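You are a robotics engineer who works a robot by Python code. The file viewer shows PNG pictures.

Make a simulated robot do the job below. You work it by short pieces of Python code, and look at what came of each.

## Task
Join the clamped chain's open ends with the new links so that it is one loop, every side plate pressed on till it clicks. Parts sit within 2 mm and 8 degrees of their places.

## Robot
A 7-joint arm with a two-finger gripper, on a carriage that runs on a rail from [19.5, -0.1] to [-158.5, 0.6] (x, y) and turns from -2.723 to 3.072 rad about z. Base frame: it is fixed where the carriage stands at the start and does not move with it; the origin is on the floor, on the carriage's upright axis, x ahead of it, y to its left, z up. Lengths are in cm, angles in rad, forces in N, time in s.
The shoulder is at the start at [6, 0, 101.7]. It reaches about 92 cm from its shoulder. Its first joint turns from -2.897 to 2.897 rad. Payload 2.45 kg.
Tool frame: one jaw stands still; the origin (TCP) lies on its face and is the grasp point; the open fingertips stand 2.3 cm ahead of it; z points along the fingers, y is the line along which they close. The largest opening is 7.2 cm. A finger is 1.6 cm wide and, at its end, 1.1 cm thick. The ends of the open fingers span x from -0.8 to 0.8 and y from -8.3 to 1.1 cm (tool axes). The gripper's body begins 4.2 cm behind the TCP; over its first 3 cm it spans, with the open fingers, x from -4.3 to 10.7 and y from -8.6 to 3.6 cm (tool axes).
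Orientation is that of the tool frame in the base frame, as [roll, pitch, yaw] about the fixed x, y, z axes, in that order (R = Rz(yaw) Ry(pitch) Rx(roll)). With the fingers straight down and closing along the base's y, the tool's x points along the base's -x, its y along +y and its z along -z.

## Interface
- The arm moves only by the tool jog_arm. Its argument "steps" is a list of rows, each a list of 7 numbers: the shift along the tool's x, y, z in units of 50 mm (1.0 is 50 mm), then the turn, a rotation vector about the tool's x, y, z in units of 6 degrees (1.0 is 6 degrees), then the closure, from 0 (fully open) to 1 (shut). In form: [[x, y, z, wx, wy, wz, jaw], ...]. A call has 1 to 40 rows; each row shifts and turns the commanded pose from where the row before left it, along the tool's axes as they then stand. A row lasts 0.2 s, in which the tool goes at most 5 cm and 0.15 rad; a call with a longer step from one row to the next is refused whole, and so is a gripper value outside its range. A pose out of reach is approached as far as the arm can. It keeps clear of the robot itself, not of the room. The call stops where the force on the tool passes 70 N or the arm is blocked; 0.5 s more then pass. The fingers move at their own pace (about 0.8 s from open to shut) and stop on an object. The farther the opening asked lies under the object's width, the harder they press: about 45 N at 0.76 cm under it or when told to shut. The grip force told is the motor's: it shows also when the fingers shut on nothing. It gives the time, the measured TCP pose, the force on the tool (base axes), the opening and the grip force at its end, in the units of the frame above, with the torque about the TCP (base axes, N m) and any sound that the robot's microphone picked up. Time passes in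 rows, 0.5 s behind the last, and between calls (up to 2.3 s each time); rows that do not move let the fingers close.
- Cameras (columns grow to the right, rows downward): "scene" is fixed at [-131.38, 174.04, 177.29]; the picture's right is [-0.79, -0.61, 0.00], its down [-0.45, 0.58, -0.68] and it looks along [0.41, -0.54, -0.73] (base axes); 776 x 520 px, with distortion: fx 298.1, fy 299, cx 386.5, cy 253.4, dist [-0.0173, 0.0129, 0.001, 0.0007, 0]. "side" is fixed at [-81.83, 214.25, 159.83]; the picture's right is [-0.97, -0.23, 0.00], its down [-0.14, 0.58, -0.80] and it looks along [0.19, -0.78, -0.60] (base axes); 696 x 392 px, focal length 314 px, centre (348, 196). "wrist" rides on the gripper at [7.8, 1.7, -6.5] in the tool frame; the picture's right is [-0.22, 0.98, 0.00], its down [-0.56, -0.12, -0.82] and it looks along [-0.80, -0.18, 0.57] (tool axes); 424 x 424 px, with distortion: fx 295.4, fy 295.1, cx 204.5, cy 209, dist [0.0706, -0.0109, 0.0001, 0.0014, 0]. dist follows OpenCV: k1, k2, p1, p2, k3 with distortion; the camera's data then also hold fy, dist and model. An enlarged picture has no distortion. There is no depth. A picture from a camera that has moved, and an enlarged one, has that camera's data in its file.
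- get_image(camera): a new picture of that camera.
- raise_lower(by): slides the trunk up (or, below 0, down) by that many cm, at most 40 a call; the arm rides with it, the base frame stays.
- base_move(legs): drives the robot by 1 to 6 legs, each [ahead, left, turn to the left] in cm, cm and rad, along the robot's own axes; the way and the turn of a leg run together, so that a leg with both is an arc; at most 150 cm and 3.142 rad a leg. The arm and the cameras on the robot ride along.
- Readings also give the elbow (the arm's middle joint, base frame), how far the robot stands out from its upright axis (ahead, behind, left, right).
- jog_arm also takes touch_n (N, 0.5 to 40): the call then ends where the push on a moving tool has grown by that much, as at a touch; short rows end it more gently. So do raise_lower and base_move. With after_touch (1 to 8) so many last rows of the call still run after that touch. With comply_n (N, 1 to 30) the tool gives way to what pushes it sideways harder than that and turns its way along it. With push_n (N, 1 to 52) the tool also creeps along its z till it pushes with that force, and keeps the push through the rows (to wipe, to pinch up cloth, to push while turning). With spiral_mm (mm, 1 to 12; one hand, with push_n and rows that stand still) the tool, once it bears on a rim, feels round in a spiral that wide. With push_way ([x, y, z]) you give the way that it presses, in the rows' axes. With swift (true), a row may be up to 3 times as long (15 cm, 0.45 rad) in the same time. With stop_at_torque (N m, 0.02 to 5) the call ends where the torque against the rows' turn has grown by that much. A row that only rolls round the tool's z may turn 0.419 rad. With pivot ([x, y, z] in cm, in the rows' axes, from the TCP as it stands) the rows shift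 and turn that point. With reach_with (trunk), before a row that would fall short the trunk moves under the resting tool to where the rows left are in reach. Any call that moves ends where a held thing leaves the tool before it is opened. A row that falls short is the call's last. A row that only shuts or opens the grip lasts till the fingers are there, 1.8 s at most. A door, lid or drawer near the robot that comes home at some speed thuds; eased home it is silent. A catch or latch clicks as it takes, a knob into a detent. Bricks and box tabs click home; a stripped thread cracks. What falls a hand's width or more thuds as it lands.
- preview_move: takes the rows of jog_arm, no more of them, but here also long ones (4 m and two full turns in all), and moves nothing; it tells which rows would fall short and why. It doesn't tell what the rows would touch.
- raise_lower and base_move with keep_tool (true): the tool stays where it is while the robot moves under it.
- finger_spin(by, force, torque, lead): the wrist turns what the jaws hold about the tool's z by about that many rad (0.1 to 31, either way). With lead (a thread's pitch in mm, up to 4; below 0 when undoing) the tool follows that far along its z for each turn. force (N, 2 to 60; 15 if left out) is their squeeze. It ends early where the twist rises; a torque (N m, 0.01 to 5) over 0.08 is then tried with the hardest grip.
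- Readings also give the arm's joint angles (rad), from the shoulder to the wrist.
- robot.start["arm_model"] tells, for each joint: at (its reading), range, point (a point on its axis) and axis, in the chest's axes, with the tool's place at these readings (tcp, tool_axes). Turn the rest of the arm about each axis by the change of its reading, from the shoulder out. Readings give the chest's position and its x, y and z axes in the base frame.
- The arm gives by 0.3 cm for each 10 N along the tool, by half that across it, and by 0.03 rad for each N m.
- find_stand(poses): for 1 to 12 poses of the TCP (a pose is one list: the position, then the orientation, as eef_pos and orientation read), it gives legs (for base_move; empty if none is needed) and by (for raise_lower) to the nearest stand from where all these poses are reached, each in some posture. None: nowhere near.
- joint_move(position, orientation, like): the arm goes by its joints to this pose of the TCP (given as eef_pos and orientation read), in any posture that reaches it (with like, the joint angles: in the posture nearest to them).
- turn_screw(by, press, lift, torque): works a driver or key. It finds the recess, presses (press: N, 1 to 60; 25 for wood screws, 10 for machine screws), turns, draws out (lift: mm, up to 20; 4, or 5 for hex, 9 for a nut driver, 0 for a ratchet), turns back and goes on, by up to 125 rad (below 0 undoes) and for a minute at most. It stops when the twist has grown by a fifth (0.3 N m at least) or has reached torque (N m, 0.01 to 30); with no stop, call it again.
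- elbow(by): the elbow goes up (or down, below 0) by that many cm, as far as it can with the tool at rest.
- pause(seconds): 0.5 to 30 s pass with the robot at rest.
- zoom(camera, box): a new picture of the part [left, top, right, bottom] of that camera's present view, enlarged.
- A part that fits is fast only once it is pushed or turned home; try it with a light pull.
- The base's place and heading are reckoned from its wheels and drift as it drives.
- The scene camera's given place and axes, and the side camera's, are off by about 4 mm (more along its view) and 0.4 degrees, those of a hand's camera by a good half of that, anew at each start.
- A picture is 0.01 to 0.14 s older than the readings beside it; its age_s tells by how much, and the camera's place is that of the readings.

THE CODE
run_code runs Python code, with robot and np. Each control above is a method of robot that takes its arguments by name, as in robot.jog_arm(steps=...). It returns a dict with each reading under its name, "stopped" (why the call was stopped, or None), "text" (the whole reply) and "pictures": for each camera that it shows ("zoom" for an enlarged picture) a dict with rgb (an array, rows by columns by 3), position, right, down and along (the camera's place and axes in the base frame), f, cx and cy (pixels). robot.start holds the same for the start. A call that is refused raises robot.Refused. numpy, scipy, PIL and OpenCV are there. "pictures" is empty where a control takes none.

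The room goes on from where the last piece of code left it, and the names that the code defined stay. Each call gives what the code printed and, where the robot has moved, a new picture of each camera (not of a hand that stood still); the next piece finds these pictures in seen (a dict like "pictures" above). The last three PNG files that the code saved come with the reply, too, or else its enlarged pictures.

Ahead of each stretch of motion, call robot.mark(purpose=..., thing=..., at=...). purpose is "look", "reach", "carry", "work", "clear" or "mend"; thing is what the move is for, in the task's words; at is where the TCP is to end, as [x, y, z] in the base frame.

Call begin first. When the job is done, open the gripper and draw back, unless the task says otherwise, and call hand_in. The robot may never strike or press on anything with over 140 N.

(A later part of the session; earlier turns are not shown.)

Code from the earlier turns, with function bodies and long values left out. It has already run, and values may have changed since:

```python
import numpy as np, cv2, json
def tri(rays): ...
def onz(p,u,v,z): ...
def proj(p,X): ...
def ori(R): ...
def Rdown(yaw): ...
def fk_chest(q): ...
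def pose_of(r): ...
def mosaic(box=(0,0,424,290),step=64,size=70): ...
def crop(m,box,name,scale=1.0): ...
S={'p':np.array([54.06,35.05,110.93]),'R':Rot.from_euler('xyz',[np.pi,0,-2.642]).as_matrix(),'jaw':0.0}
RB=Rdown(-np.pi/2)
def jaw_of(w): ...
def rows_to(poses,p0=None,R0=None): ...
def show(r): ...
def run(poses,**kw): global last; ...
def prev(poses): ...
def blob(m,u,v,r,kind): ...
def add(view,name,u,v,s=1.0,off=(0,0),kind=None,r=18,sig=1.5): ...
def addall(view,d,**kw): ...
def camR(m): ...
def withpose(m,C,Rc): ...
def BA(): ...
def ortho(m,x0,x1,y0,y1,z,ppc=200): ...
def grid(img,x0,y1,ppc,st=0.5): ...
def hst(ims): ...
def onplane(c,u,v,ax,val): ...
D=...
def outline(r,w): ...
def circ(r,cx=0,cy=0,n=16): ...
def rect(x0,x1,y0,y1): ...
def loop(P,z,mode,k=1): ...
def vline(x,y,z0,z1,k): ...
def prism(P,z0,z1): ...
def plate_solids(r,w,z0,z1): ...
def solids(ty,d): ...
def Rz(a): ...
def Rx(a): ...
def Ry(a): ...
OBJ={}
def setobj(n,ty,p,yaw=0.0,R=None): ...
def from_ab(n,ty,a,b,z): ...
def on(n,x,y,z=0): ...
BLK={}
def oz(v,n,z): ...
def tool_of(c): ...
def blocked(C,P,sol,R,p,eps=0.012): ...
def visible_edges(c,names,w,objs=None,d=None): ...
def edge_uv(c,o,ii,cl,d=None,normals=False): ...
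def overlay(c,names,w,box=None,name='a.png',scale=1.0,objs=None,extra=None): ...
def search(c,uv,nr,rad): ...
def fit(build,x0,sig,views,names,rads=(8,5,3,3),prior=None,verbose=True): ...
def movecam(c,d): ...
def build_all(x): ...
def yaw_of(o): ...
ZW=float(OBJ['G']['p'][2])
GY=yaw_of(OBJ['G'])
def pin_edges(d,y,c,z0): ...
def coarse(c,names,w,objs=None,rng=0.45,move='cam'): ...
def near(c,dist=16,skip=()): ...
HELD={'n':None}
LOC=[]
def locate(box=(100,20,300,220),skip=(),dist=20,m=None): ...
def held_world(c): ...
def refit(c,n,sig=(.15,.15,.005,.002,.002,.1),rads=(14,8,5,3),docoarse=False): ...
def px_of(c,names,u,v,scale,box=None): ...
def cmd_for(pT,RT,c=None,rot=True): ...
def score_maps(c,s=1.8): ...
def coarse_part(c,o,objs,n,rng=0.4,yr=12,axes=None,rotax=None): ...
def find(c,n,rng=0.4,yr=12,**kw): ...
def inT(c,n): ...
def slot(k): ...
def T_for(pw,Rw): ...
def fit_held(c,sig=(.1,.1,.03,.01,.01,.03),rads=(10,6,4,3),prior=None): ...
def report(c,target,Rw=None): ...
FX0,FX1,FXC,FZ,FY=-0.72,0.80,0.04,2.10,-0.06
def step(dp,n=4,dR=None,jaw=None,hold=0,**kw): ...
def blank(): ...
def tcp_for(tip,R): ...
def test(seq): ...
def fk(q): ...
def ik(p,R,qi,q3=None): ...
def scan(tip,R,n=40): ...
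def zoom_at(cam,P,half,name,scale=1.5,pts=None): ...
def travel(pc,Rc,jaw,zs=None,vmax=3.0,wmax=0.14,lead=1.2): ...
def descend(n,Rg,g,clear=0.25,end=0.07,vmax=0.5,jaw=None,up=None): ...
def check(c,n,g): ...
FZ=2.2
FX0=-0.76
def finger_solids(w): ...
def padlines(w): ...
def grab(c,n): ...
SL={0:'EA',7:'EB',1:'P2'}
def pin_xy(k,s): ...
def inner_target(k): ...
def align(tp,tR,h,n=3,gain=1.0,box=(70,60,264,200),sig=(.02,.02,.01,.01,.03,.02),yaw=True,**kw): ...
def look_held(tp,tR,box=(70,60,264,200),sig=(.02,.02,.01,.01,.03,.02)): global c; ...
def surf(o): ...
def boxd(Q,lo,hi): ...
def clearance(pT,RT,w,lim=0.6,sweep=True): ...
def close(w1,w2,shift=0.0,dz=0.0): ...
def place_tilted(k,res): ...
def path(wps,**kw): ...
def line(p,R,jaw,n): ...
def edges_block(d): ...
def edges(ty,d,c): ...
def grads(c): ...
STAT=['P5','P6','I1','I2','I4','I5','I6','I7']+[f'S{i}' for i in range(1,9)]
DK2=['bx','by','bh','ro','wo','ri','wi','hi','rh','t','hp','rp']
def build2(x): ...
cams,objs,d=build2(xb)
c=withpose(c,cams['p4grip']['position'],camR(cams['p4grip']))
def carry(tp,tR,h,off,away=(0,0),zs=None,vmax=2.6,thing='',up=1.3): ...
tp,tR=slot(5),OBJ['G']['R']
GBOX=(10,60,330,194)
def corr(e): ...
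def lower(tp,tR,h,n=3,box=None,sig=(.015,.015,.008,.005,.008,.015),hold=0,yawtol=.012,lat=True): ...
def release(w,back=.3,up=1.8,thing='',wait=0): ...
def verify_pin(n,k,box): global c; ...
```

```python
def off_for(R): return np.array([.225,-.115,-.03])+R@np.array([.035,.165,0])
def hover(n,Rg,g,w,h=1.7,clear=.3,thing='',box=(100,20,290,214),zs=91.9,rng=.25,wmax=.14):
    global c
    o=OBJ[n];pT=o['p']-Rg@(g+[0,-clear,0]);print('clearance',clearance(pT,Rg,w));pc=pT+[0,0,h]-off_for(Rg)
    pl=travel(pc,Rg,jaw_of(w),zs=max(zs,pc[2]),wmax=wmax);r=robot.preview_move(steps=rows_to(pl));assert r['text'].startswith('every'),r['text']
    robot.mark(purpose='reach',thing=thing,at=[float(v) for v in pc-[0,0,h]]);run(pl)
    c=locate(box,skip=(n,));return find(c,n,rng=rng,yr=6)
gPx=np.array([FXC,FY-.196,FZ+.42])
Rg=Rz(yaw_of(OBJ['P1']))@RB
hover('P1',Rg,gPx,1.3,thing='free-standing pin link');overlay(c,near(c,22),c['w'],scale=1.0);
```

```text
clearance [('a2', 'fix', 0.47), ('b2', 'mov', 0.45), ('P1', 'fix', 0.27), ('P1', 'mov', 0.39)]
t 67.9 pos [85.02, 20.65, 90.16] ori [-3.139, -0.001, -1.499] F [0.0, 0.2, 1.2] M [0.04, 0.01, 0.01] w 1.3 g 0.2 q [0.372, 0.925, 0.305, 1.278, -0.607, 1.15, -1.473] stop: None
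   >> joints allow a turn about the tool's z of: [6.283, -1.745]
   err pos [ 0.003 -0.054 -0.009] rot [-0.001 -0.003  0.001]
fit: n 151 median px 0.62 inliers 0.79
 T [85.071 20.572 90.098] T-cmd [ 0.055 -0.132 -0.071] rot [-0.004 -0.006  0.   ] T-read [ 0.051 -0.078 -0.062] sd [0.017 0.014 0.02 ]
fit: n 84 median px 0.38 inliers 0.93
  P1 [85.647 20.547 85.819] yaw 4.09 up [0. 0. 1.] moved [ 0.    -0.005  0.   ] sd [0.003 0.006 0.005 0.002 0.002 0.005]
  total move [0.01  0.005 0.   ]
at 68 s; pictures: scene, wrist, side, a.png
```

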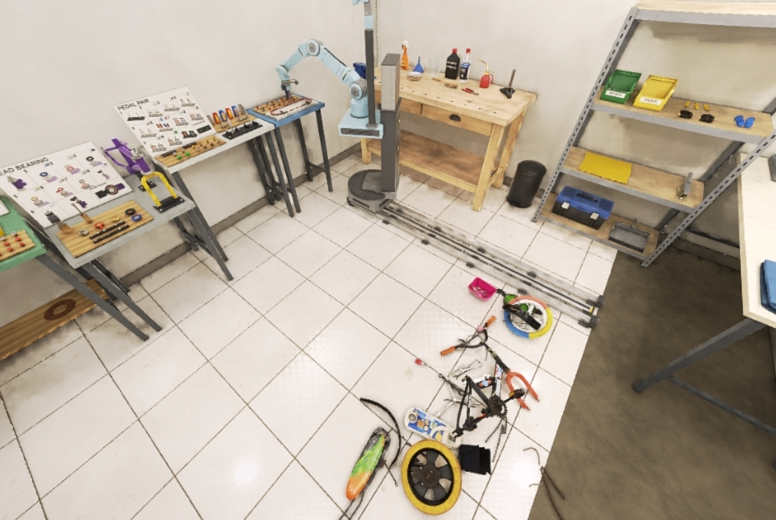

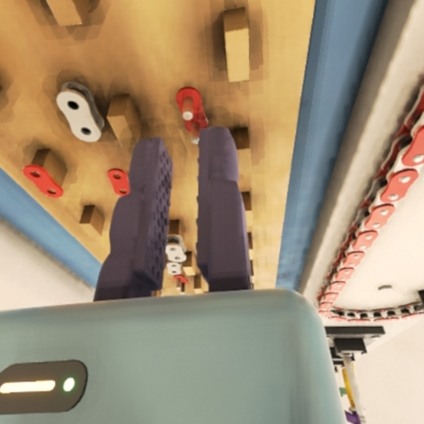

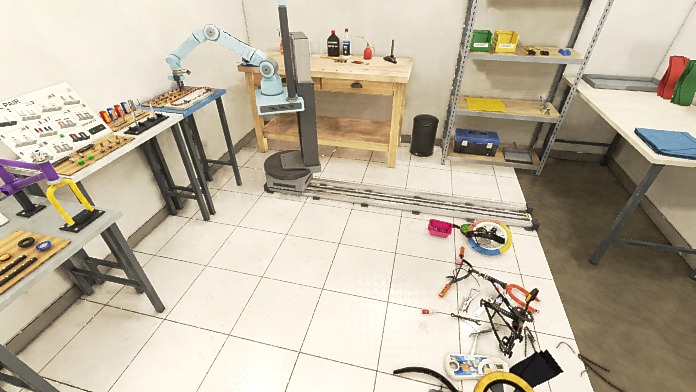

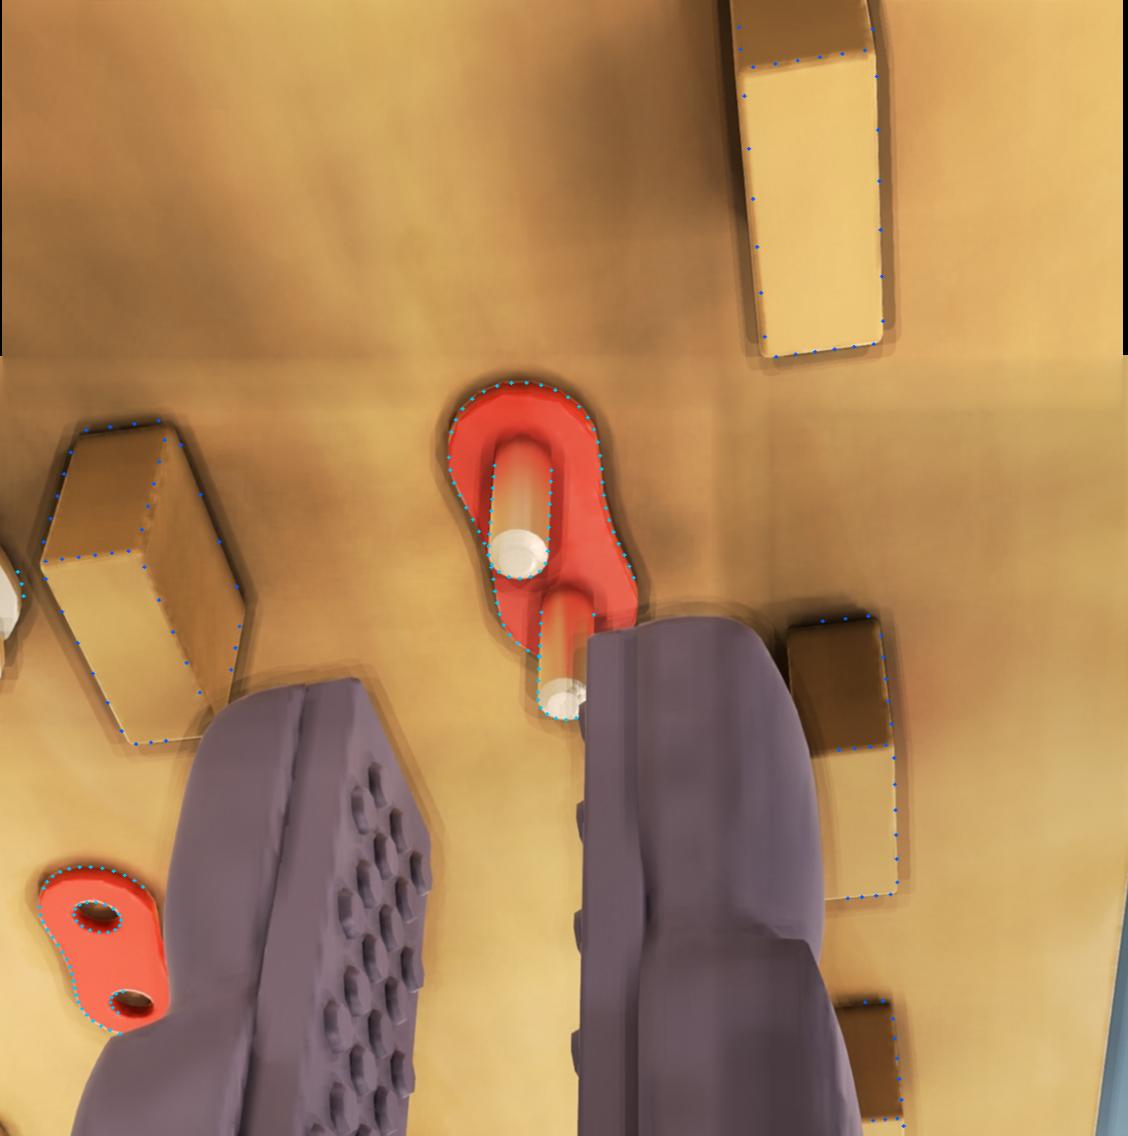

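```python
def take(n,Rg,g,w1,w2,box=(100,20,290,214),clear=.3,end=.07,tol=(.12,.25,.12),sig=(.05,.05,.005,.005,.005,.03),up=None):
    global c
    descend(n,Rg,g,clear=clear,end=end,up=up)
    c=locate(box,skip=(n,));find(c,n,rng=.15,yr=4);q,Rr=check(c,n,g)
    assert abs(q[0]-g[0])<tol[0] and -tol[1]<q[1]-g[1]<.04 and abs(q[2]-g[2])<tol[2],'not placed as planned'
    close(w1,w2)
    c=locate(box,skip=(n,));p,R=tool_of(c);OBJ[n]['p']=OBJ[n]['p']+R@[0,g[1]-.02-q[1],0]
    refit(c,n,sig=sig,rads=(12,8,5,3));check(c,n,g);grab(c,n)
gPx[0]=0.0;Rg=Rz(yaw_of(OBJ['P1']))@RB
take('P1',Rg,gPx,.7,.1,sig=(.04,.04,.005,.003,.003,.005));overlay(c,near(c,22),c['w'],scale=1.0,name='b.png')
tp,tR=slot(2),OBJ['G']['R']
r=carry(tp,tR,1.3,off_for(RB),thing='pin link to the second pocket')
BBOX=(130,0,264,194)
e,w=look_held(tp,tR,BBOX,sig=(.03,.02,.008,.003,.008,.003));overlay(c,near(c,22),c['w'],scale=1.1);
```

```text
t 69.7 pos [85.16, 20.68, 88.54] ori [-3.137, -0.001, -1.497] F [0.3, -0.3, 0.2] M [0.0, 0.0, -0.03] w 1.3 g 0.1 q [0.372, 0.951, 0.3, 1.274, -0.606, 1.121, -1.464] stop: None
   >> joints allow a turn about the tool's z of: [6.283, -1.745]
   err pos [-0.107  0.025  0.03 ] rot [-0.001 -0.005  0.002]
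fit: n 132 median px 0.8 inliers 0.68
 T [85.315 20.484 88.517] T-cmd [ 0.048 -0.172  0.007] rot [-0.002 -0.007  0.001] T-read [ 0.155 -0.196 -0.023] sd [0.015 0.014 0.019]
fit: n 70 median px 0.51 inliers 0.86
  P1 [85.688 20.544 85.82 ] yaw 4.07 up [0. 0. 1.] moved [0.011 0.006 0.   ] sd [0.003 0.007 0.005 0.002 0.002 0.005]
  total move [ 0.041 -0.004  0.   ]
  in tool [-0.041 -0.359  2.7  ] minus grip [-0.041 -0.103  0.08 ]
t 71.1 pos [85.15, 20.69, 88.54] ori [-3.137, -0.001, -1.497] F [0.1, 0.3, 0.1] M [-0.01, 0.02, -0.01] w 0.39 g 42.4 q [0.372, 0.951, 0.3, 1.274, -0.606, 1.121, -1.464] stop: None
   >> mean force: [0.08, -0.2, 0.1]
   >> joints allow a turn about the tool's z of: [6.283, -1.745]
   err pos [-0.117  0.035  0.03 ] rot [-0.001 -0.005  0.002]
fit: n 171 median px 0.77 inliers 0.72
 T [85.31  20.496 88.515] T-cmd [ 0.043 -0.159  0.006] rot [-0.003 -0.006  0.002] T-read [ 0.16  -0.194 -0.025] sd [0.014 0.013 0.017]
fit: n 27 median px 0.27 inliers 0.82
  P1 [85.615 20.526 85.819] yaw 4.09 up [0. 0. 1.] moved [ 0.01  -0.012  0.   ] sd [0.005 0.008 0.005 0.003 0.003 0.005]
  in tool [-0.018 -0.291  2.698] minus grip [-0.018 -0.035  0.078]
t 73.6 pos [66.73, 26.0, 90.82] ori [-3.133, -0.003, -1.567] F [0.6, 0.0, 1.4] M [0.0, -0.01, 0.0] w 0.39 g 42.5 q [0.216, 0.618, 0.298, 1.923, -0.494, 0.74, -0.991] stop: None
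   >> joints allow a turn about the tool's z of: [6.283, -2.443]
   err pos [-0.071  0.038 -0.034] rot [ 0.    -0.003  0.005]
fit: n 198 median px 0.65 inliers 0.78
 T [66.771 25.762 90.732] T-cmd [-0.029 -0.2   -0.122] rot [ 0.    -0.009  0.007] T-read [ 0.041 -0.238 -0.088] sd [0.024 0.022 0.029]
fit: n 28 median px 0.48 inliers 0.82
  held [-0.032 -0.297  2.697] d [-0.015 -0.005 -0.001  0.     0.002 -0.   ] sd [0.011 0.006 0.008 0.003 0.007 0.003]
  PART-TARGET [-0.059 -0.032  1.212] rot deg [-0.122 -0.547  0.423]
at 74 s; pictures: scene, wrist, side, b.png, a.png
```

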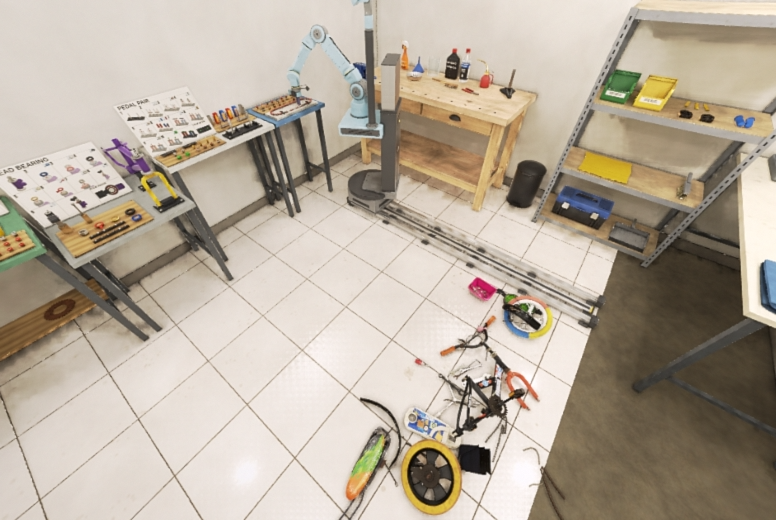

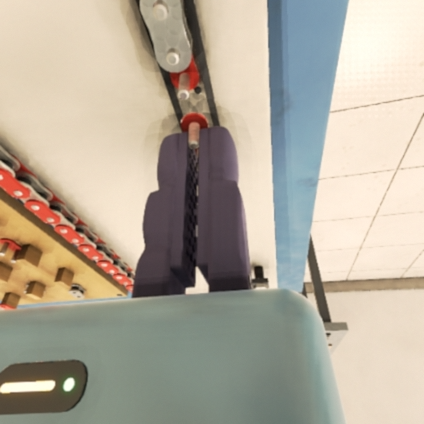

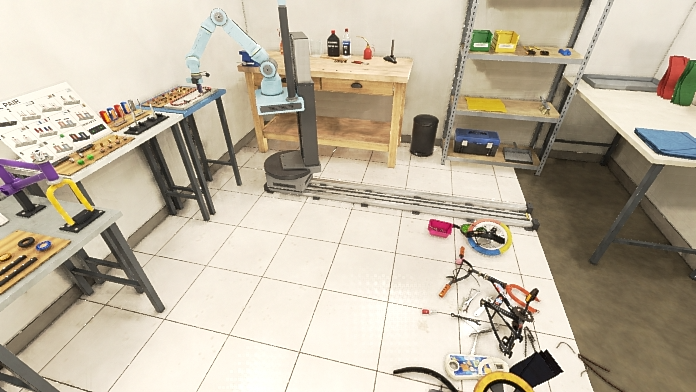

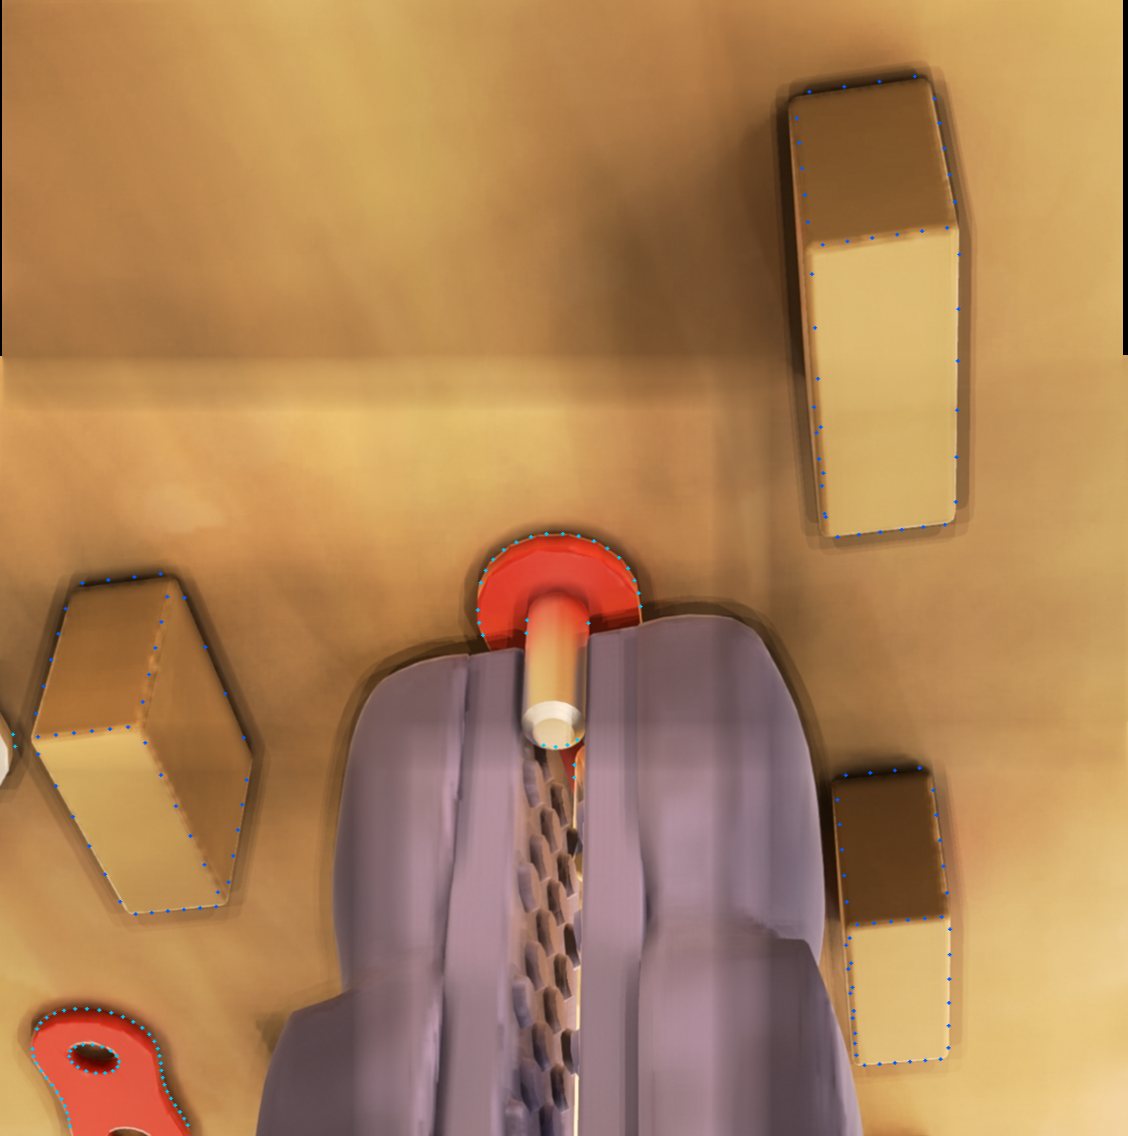

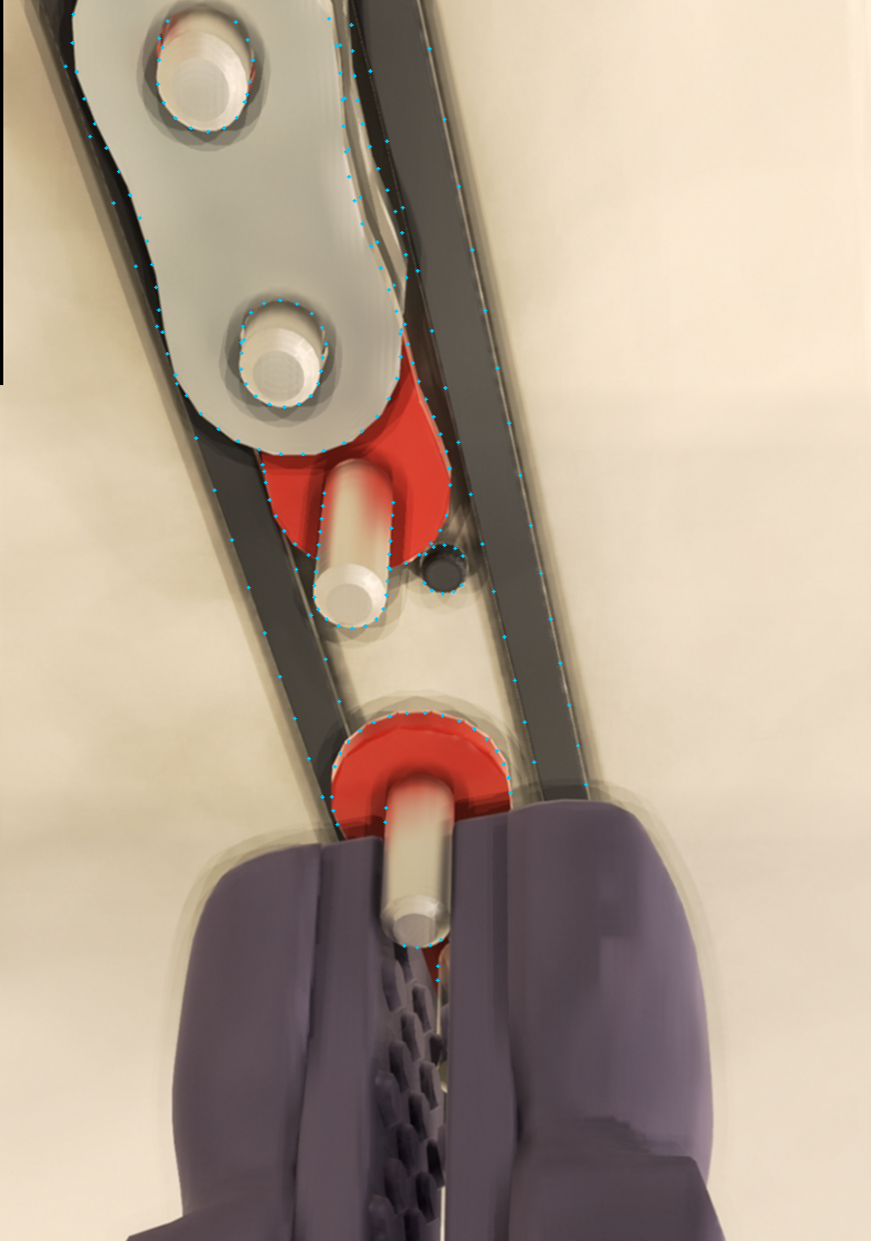

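```python
sgB=(.012,.01,.006,.002,.005,.002)
e,w=lower(tp,tR,.2,n=5,box=BBOX,sig=sgB)
e,w=lower(tp,tR,-.01,n=3,hold=2,box=BBOX,sig=sgB)
overlay(c,near(c,22),c['w'],box=(900,400,1500,1000),scale=1.7);
```

```text
PART-TARGET [-0.059 -0.032  1.212] rot deg [-0.122 -0.547  0.423]
t 74.9 pos [66.67, 26.02, 89.8] ori [-3.133, -0.003, -1.566] F [0.5, 0.3, 0.4] M [0.02, -0.02, 0.01] w 0.39 g 42.2 q [0.211, 0.635, 0.291, 1.927, -0.496, 0.716, -0.979] stop: None
   >> joints allow a turn about the tool's z of: [6.283, -2.443]
   err pos [-0.157  0.044 -0.042] rot [ 0.    -0.003  0.006]
fit: n 207 median px 0.75 inliers 0.8
 T [66.816 25.773 89.771] T-cmd [-0.011 -0.203 -0.071] rot [-0.    -0.009  0.008] T-read [ 0.146 -0.247 -0.029] sd [0.02  0.019 0.024]
fit: n 23 median px 0.39 inliers 0.75
  held [-0.034 -0.296  2.696] d [-0.001  0.001 -0.     0.     0.001  0.   ] sd [0.008 0.005 0.006 0.002 0.005 0.002]
  PART-TARGET [-0.015 -0.02   0.252] rot deg [-0.176 -0.546  0.466]
  PART-TARGET [-0.015 -0.02   0.252] rot deg [-0.176 -0.546  0.466]
t 76.0 pos [66.71, 26.04, 89.52] ori [-3.133, -0.003, -1.566] F [-0.3, 0.2, -0.2] M [-0.01, -0.05, 0.03] w 0.39 g 42.5 q [0.209, 0.641, 0.29, 1.929, -0.496, 0.707, -0.974] stop: None
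   >> mean force: [0.42, 0.54, 0.27]
   >> joints allow a turn about the tool's z of: [6.283, -2.443]
   err pos [-0.124  0.055 -0.06 ] rot [ 0.    -0.003  0.006]
fit: n 213 median px 0.8 inliers 0.81
 T [66.815 25.781 89.495] T-cmd [-0.019 -0.205 -0.085] rot [-0.    -0.009  0.008] T-read [ 0.105 -0.259 -0.025] sd [0.019 0.018 0.022]
fit: n 21 median px 0.5 inliers 0.77
  held [-0.034 -0.295  2.696] d [-0.     0.001 -0.     0.     0.     0.   ] sd [0.008 0.005 0.006 0.002 0.005 0.002]
  PART-TARGET [-0.018 -0.013 -0.025] rot deg [-0.186 -0.515  0.451]
at 76 s; pictures: scene, wrist, side, a.png
```

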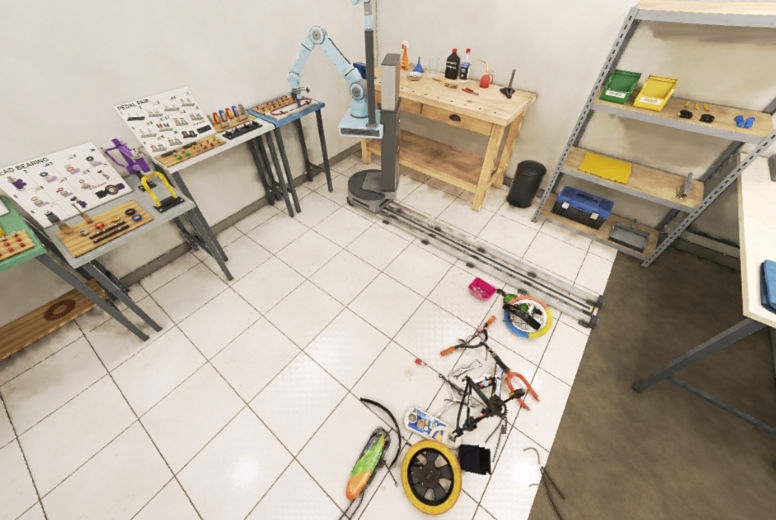

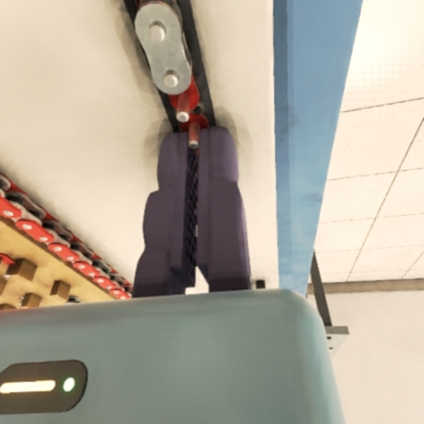

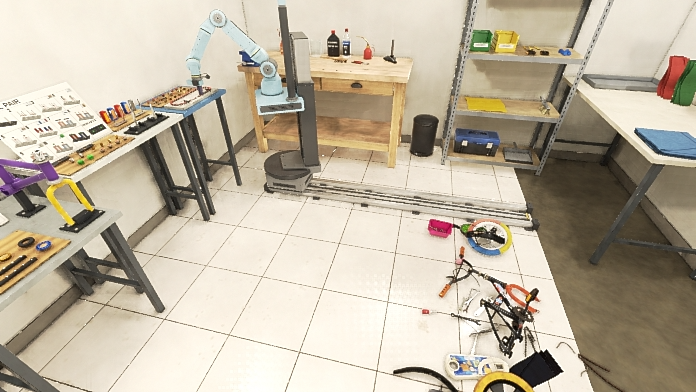

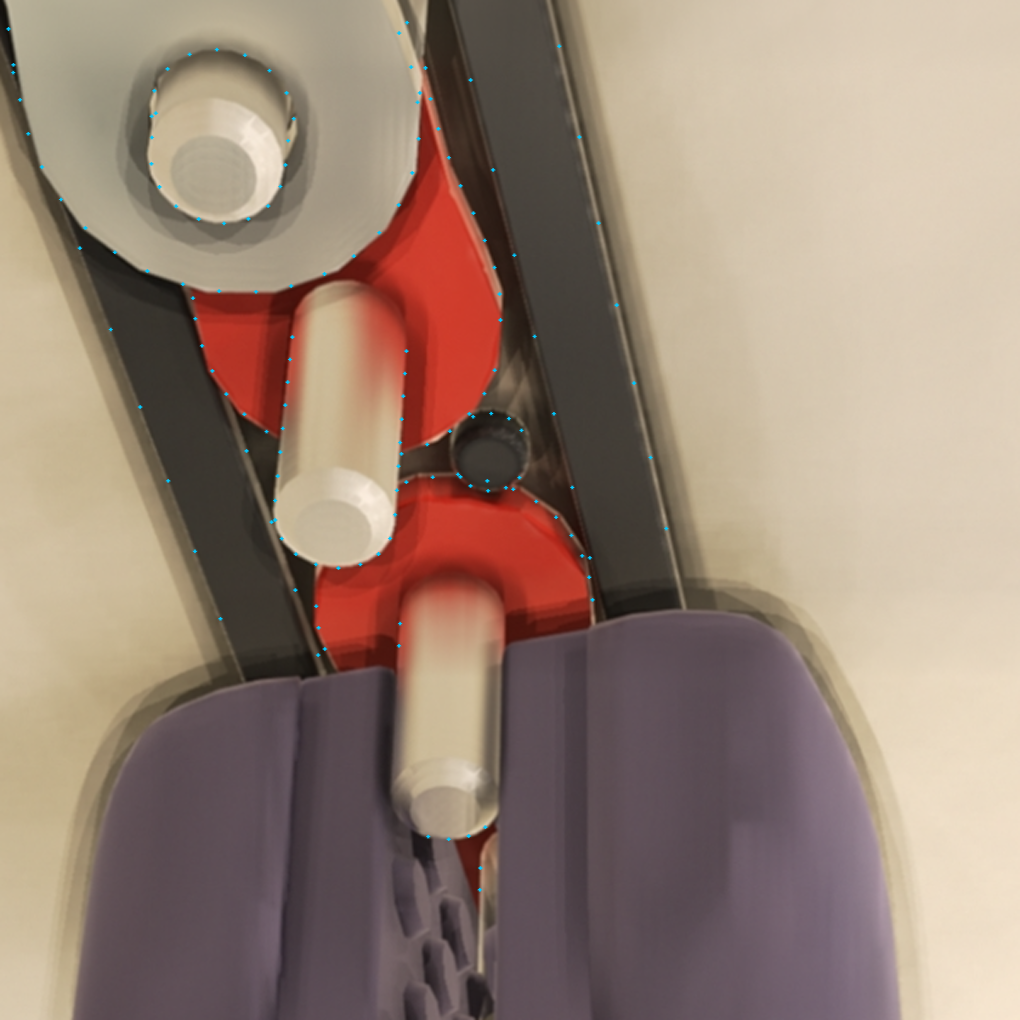

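```python
r=release(1.9,back=.35,up=2.0,thing='pin link in the second pocket')
verify_pin('P1',2,BBOX);overlay(c,near(c,22),c['w'],scale=1.0,name='b.png')
gIx=np.array([0.0,FY-.584,FZ+.06])
Rg=Rz(yaw_of(OBJ['I1']))@RB
hover('I1',Rg,gIx,1.9,h=1.9,thing='free inner link',box=(70,60,324,254));overlay(c,near(c,22),c['w'],scale=.9);
```

```text
t 78.3 pos [66.37, 25.95, 91.53] ori [-3.133, -0.003, -1.566] F [0.2, -0.7, 0.6] M [0.02, -0.02, -0.01] w 1.9 g 0.0 q [0.218, 0.6, 0.305, 1.93, -0.49, 0.752, -0.998] stop: None
   >> joints allow a turn about the tool's z of: [6.283, -2.443]
   err pos [-0.114 -0.036 -0.048] rot [ 0.    -0.003  0.006]
fit: n 243 median px 0.62 inliers 0.8
 T [66.422 25.824 91.425] T-cmd [-0.062 -0.161 -0.153] rot [ 0.001 -0.007  0.006] T-read [ 0.052 -0.126 -0.105] sd [0.025 0.021 0.033]
fit: n 95 median px 0.44 inliers 0.9
  P1 [67.202 25.789 86.829] yaw 0.24 up [ 0.001 -0.004  1.   ] moved [-0.005 -0.01   0.001] sd [0.006 0.016 0.018 0.008 0.006 0.004]
  total move [ 0.035 -0.03   0.001]
  off the pocket by [ 0.035 -0.03   0.001]
fit: n 95 median px 0.43 inliers 0.91
  P1 [67.203 25.787 86.828] yaw 0.23 up [ 0. -0.  1.] moved [ 0.001 -0.003  0.   ] sd [0.003 0.007 0.005 0.002 0.002 0.004]
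clearance [('I1', 'fix', 0.3), ('I1', 'mov', 0.43)]
t 80.7 pos [83.45, 13.27, 90.0] ori [-3.141, 0.002, -1.379] F [0.7, -0.5, 0.5] M [-0.01, -0.01, 0.01] w 1.9 g 0.0 q [0.515, 0.86, 0.332, 1.438, -0.604, 1.047, -1.632] stop: None
   >> joints allow a turn about the tool's z of: [6.283, -1.571]
   err pos [-0.077 -0.202 -0.009] rot [ 0.002 -0.    -0.002]
fit: n 127 median px 0.7 inliers 0.71
 T [83.58  13.23  89.895] T-cmd [ 0.053 -0.243 -0.114] rot [ 0.001 -0.004 -0.   ] T-read [ 0.13  -0.04  -0.105] sd [0.039 0.034 0.059]
fit: n 114 median px 0.59 inliers 0.87
  I1 [84.531 13.462 85.819] yaw 11.2 up [-0.    -0.001  1.   ] moved [-0.002 -0.001  0.   ] sd [0.003 0.006 0.005 0.002 0.002 0.005]
  total move [ 0.008 -0.011  0.   ]
at 81 s; pictures: scene, wrist, side, b.png, a.png
```

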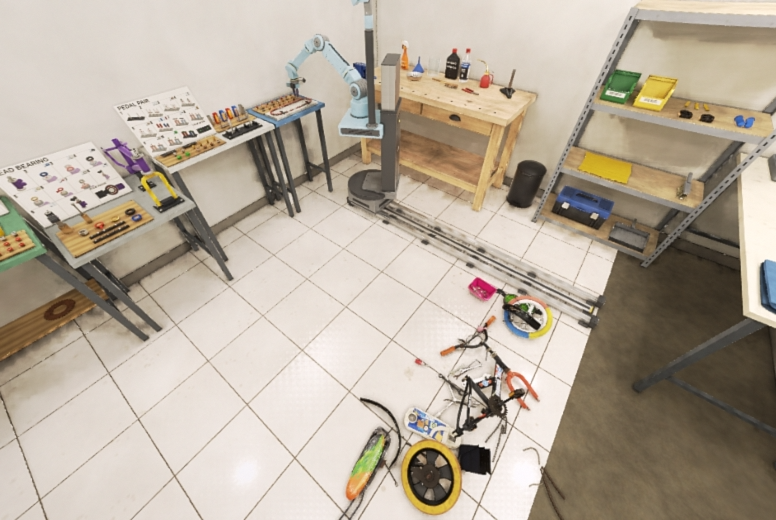

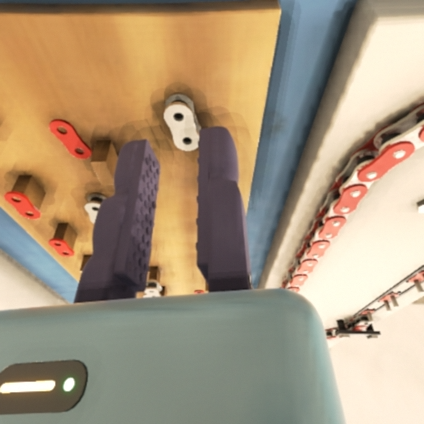

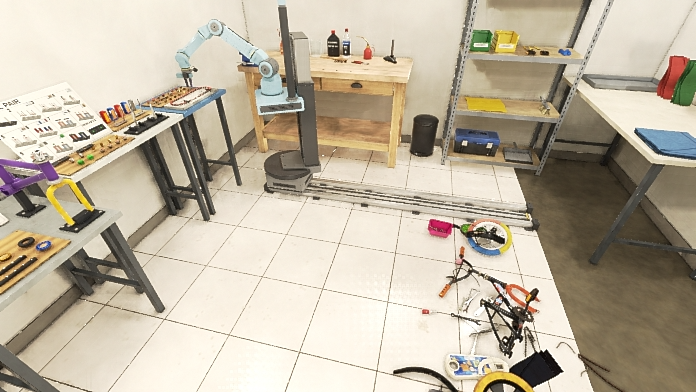

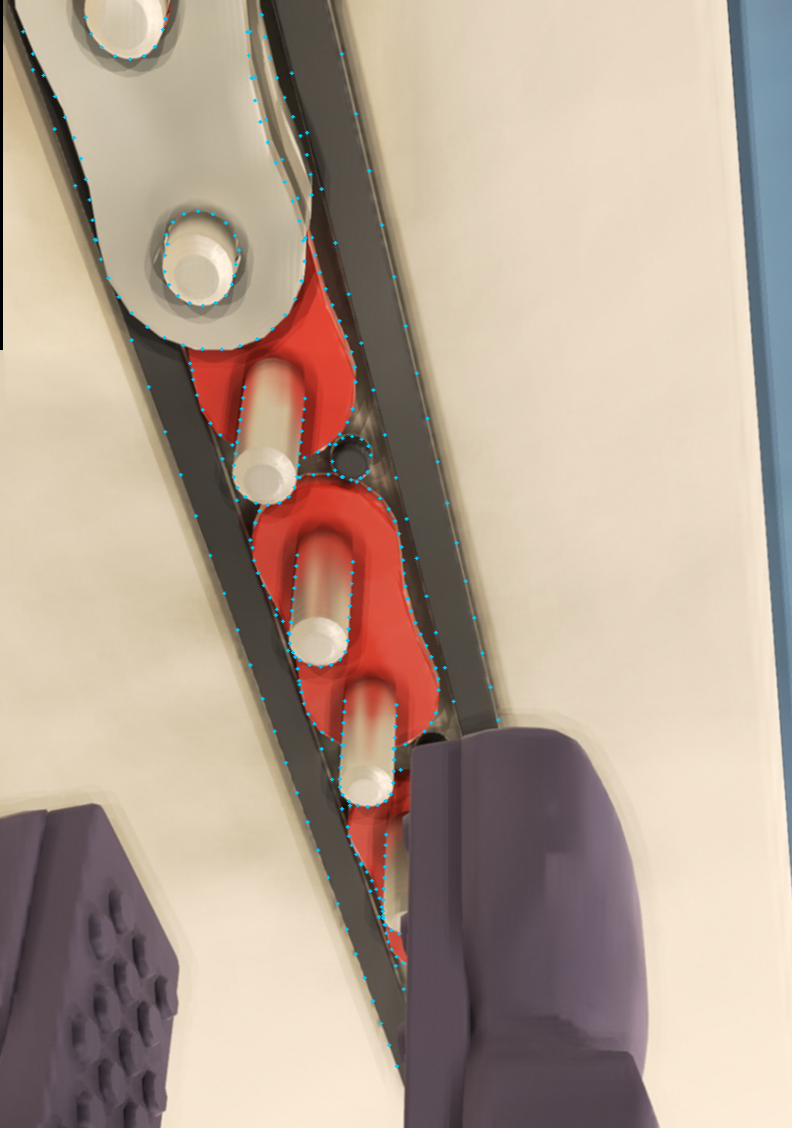

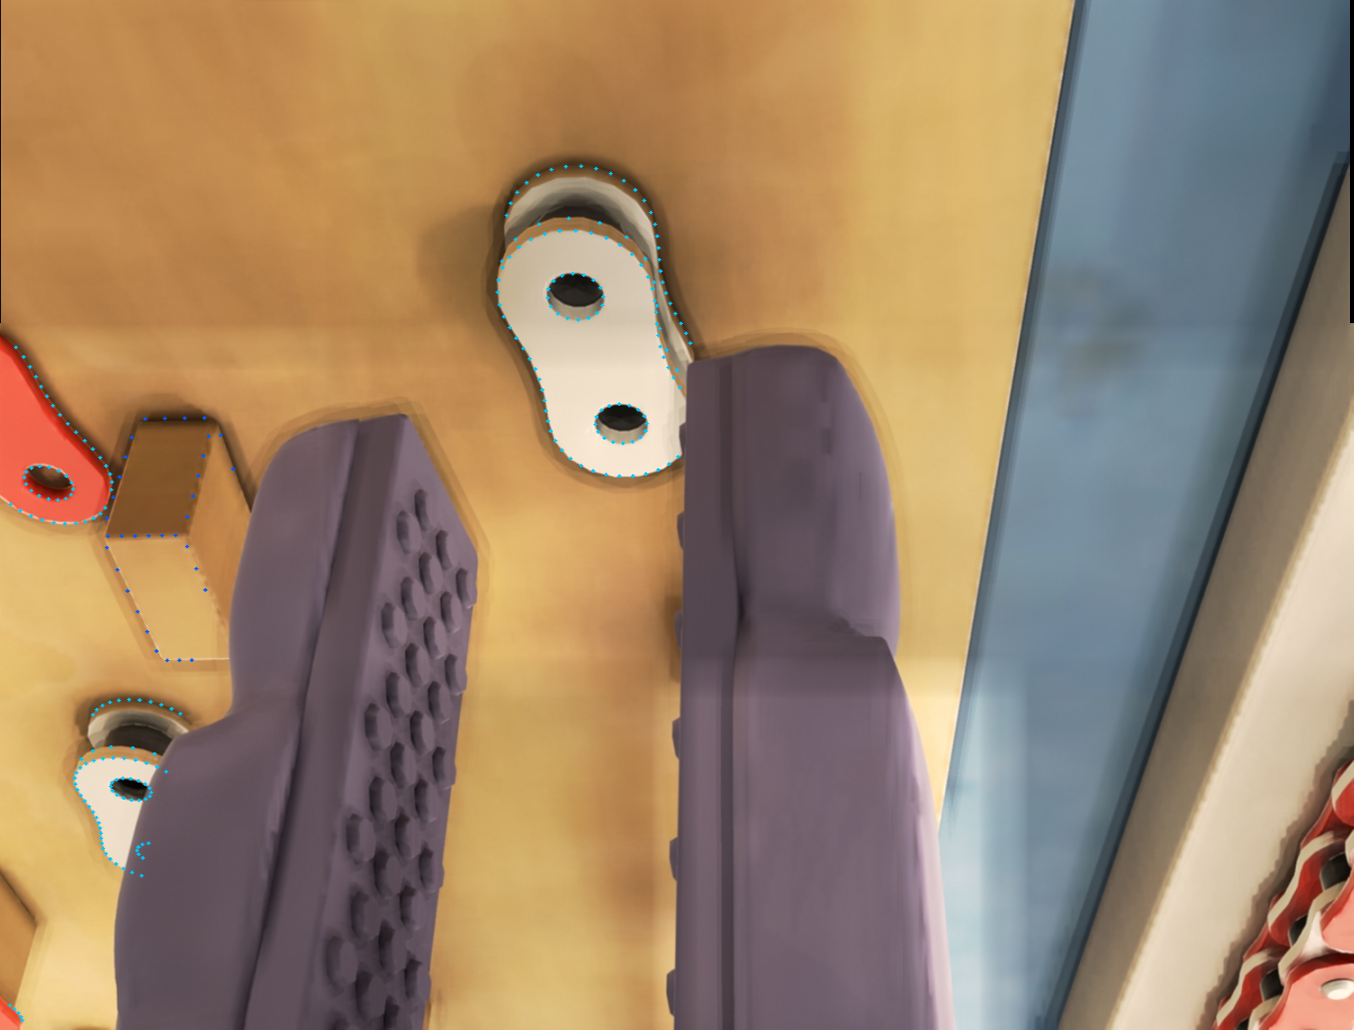

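```python
def finger_solids(w): return [prism(rect(FX0,FX1+.03,FY,FY+1.25),-5,2.15),prism(rect(FX0,FX1+.03,FY-w-1.4,FY-w),-5,2.15),prism(rect(-.9,1.0,FY-w-1.9,FY-w-.3),-5,.4),prism(rect(-.9,1.0,FY+.3,FY+1.6),-5,.4),prism(rect(-2.4,2.4,-8.6,3.6),-9,-4.3)]
LB=(0,80,255,260)
c=locate(LB)
Rg=Rz(yaw_of(OBJ['I1']))@RB
take('I1',Rg,gIx,1.4,.75,box=LB,sig=(.04,.04,.005,.003,.003,.01));overlay(c,near(c,22),c['w'],scale=.9,name='b.png')
tp,tR=inner_target(1)
r=carry(tp,tR,1.06+.6,off_for(RB)+[-.05,-.03,-.05],thing='inner link onto the second pair of pins')
e,w=look_held(tp,tR,BBOX,sig=(.03,.02,.008,.003,.008,.005));overlay(c,near(c,22),c['w'],scale=1.1);
```

```text
fit: n 326 median px 0.6 inliers 0.79
 T [83.578 13.25  89.866] T-cmd [ 0.051 -0.223 -0.143] rot [ 0.001 -0.006 -0.001] T-read [ 0.128 -0.02  -0.134] sd [0.021 0.021 0.026]
t 82.6 pos [83.78, 13.5, 88.27] ori [-3.14, -0.001, -1.369] F [0.0, -0.2, 0.4] M [-0.01, 0.01, 0.0] w 1.9 g 0.1 q [0.511, 0.89, 0.328, 1.433, -0.606, 1.018, -1.625] stop: None
   >> joints allow a turn about the tool's z of: [6.283, -1.571]
   err pos [ 0.    -0.047  0.048] rot [-0.001 -0.002  0.006]
fit: n 184 median px 0.74 inliers 0.86
 T [83.807 13.296 88.185] T-cmd [ 0.027 -0.251 -0.037] rot [ 0.    -0.006  0.004] T-read [ 0.027 -0.204 -0.085] sd [0.026 0.027 0.047]
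fit: n 100 median px 0.35 inliers 0.95
  I1 [84.543 13.465 85.82 ] yaw 11.45 up [-0.    -0.001  1.   ] moved [ 0.002 -0.007  0.001] sd [0.003 0.006 0.005 0.002 0.002 0.005]
  total move [0.012 0.003 0.001]
  in tool [-0.022 -0.739  2.37 ] minus grip [-0.022 -0.095  0.11 ]
t 83.8 pos [83.8, 13.52, 88.26] ori [-3.14, -0.001, -1.37] F [0.3, 0.1, 0.2] M [-0.01, -0.02, 0.01] w 1.07 g 20.5 q [0.511, 0.892, 0.326, 1.433, -0.606, 1.018, -1.625] stop: None
   >> mean force: [0.28, -0.1, -0.06]
   >> joints allow a turn about the tool's z of: [6.283, -1.571]
   err pos [ 0.02  -0.027  0.038] rot [-0.001 -0.002  0.005]
fit: n 265 median px 0.74 inliers 0.79
 T [83.846 13.32  88.149] T-cmd [ 0.066 -0.226 -0.073] rot [ 0.001 -0.007  0.004] T-read [ 0.046 -0.2   -0.111] sd [0.022 0.018 0.034]
fit: n 75 median px 0.53 inliers 0.95
  I1 [84.549 13.463 85.82 ] yaw 11.42 up [-0.    -0.002  1.   ] moved [0.08  0.013 0.001] sd [0.005 0.006 0.005 0.003 0.003 0.005]
  in tool [-0.002 -0.701  2.334] minus grip [-0.002 -0.057  0.074]
  pin spacing 1.236
t 86.6 pos [66.41, 24.69, 90.95] ori [-3.134, -0.004, -1.567] F [-0.4, -0.4, -0.5] M [0.01, -0.02, -0.02] w 1.07 g 20.5 q [0.232, 0.6, 0.291, 1.95, -0.483, 0.73, -1.012] stop: None
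   >> joints allow a turn about the tool's z of: [6.283, -2.443]
   err pos [-0.066 -0.031 -0.097] rot [-0.002 -0.001  0.009]
fit: n 258 median px 0.64 inliers 0.77
 T [66.504 24.532 90.898] T-cmd [ 0.028 -0.189 -0.15 ] rot [-0.005 -0.005  0.009] T-read [ 0.094 -0.158 -0.052] sd [0.024 0.019 0.028]
fit: n 66 median px 0.48 inliers 0.81
  held [-0.002 -0.7    2.332] d [-0.     0.002 -0.001  0.    -0.002  0.   ] sd [0.009 0.005 0.008 0.003 0.005 0.004]
  PART-TARGET [ 0.029 -0.012  1.596] rot deg [-0.161 -0.325  0.506]
at 87 s; pictures: scene, wrist, side, b.png, a.png
```

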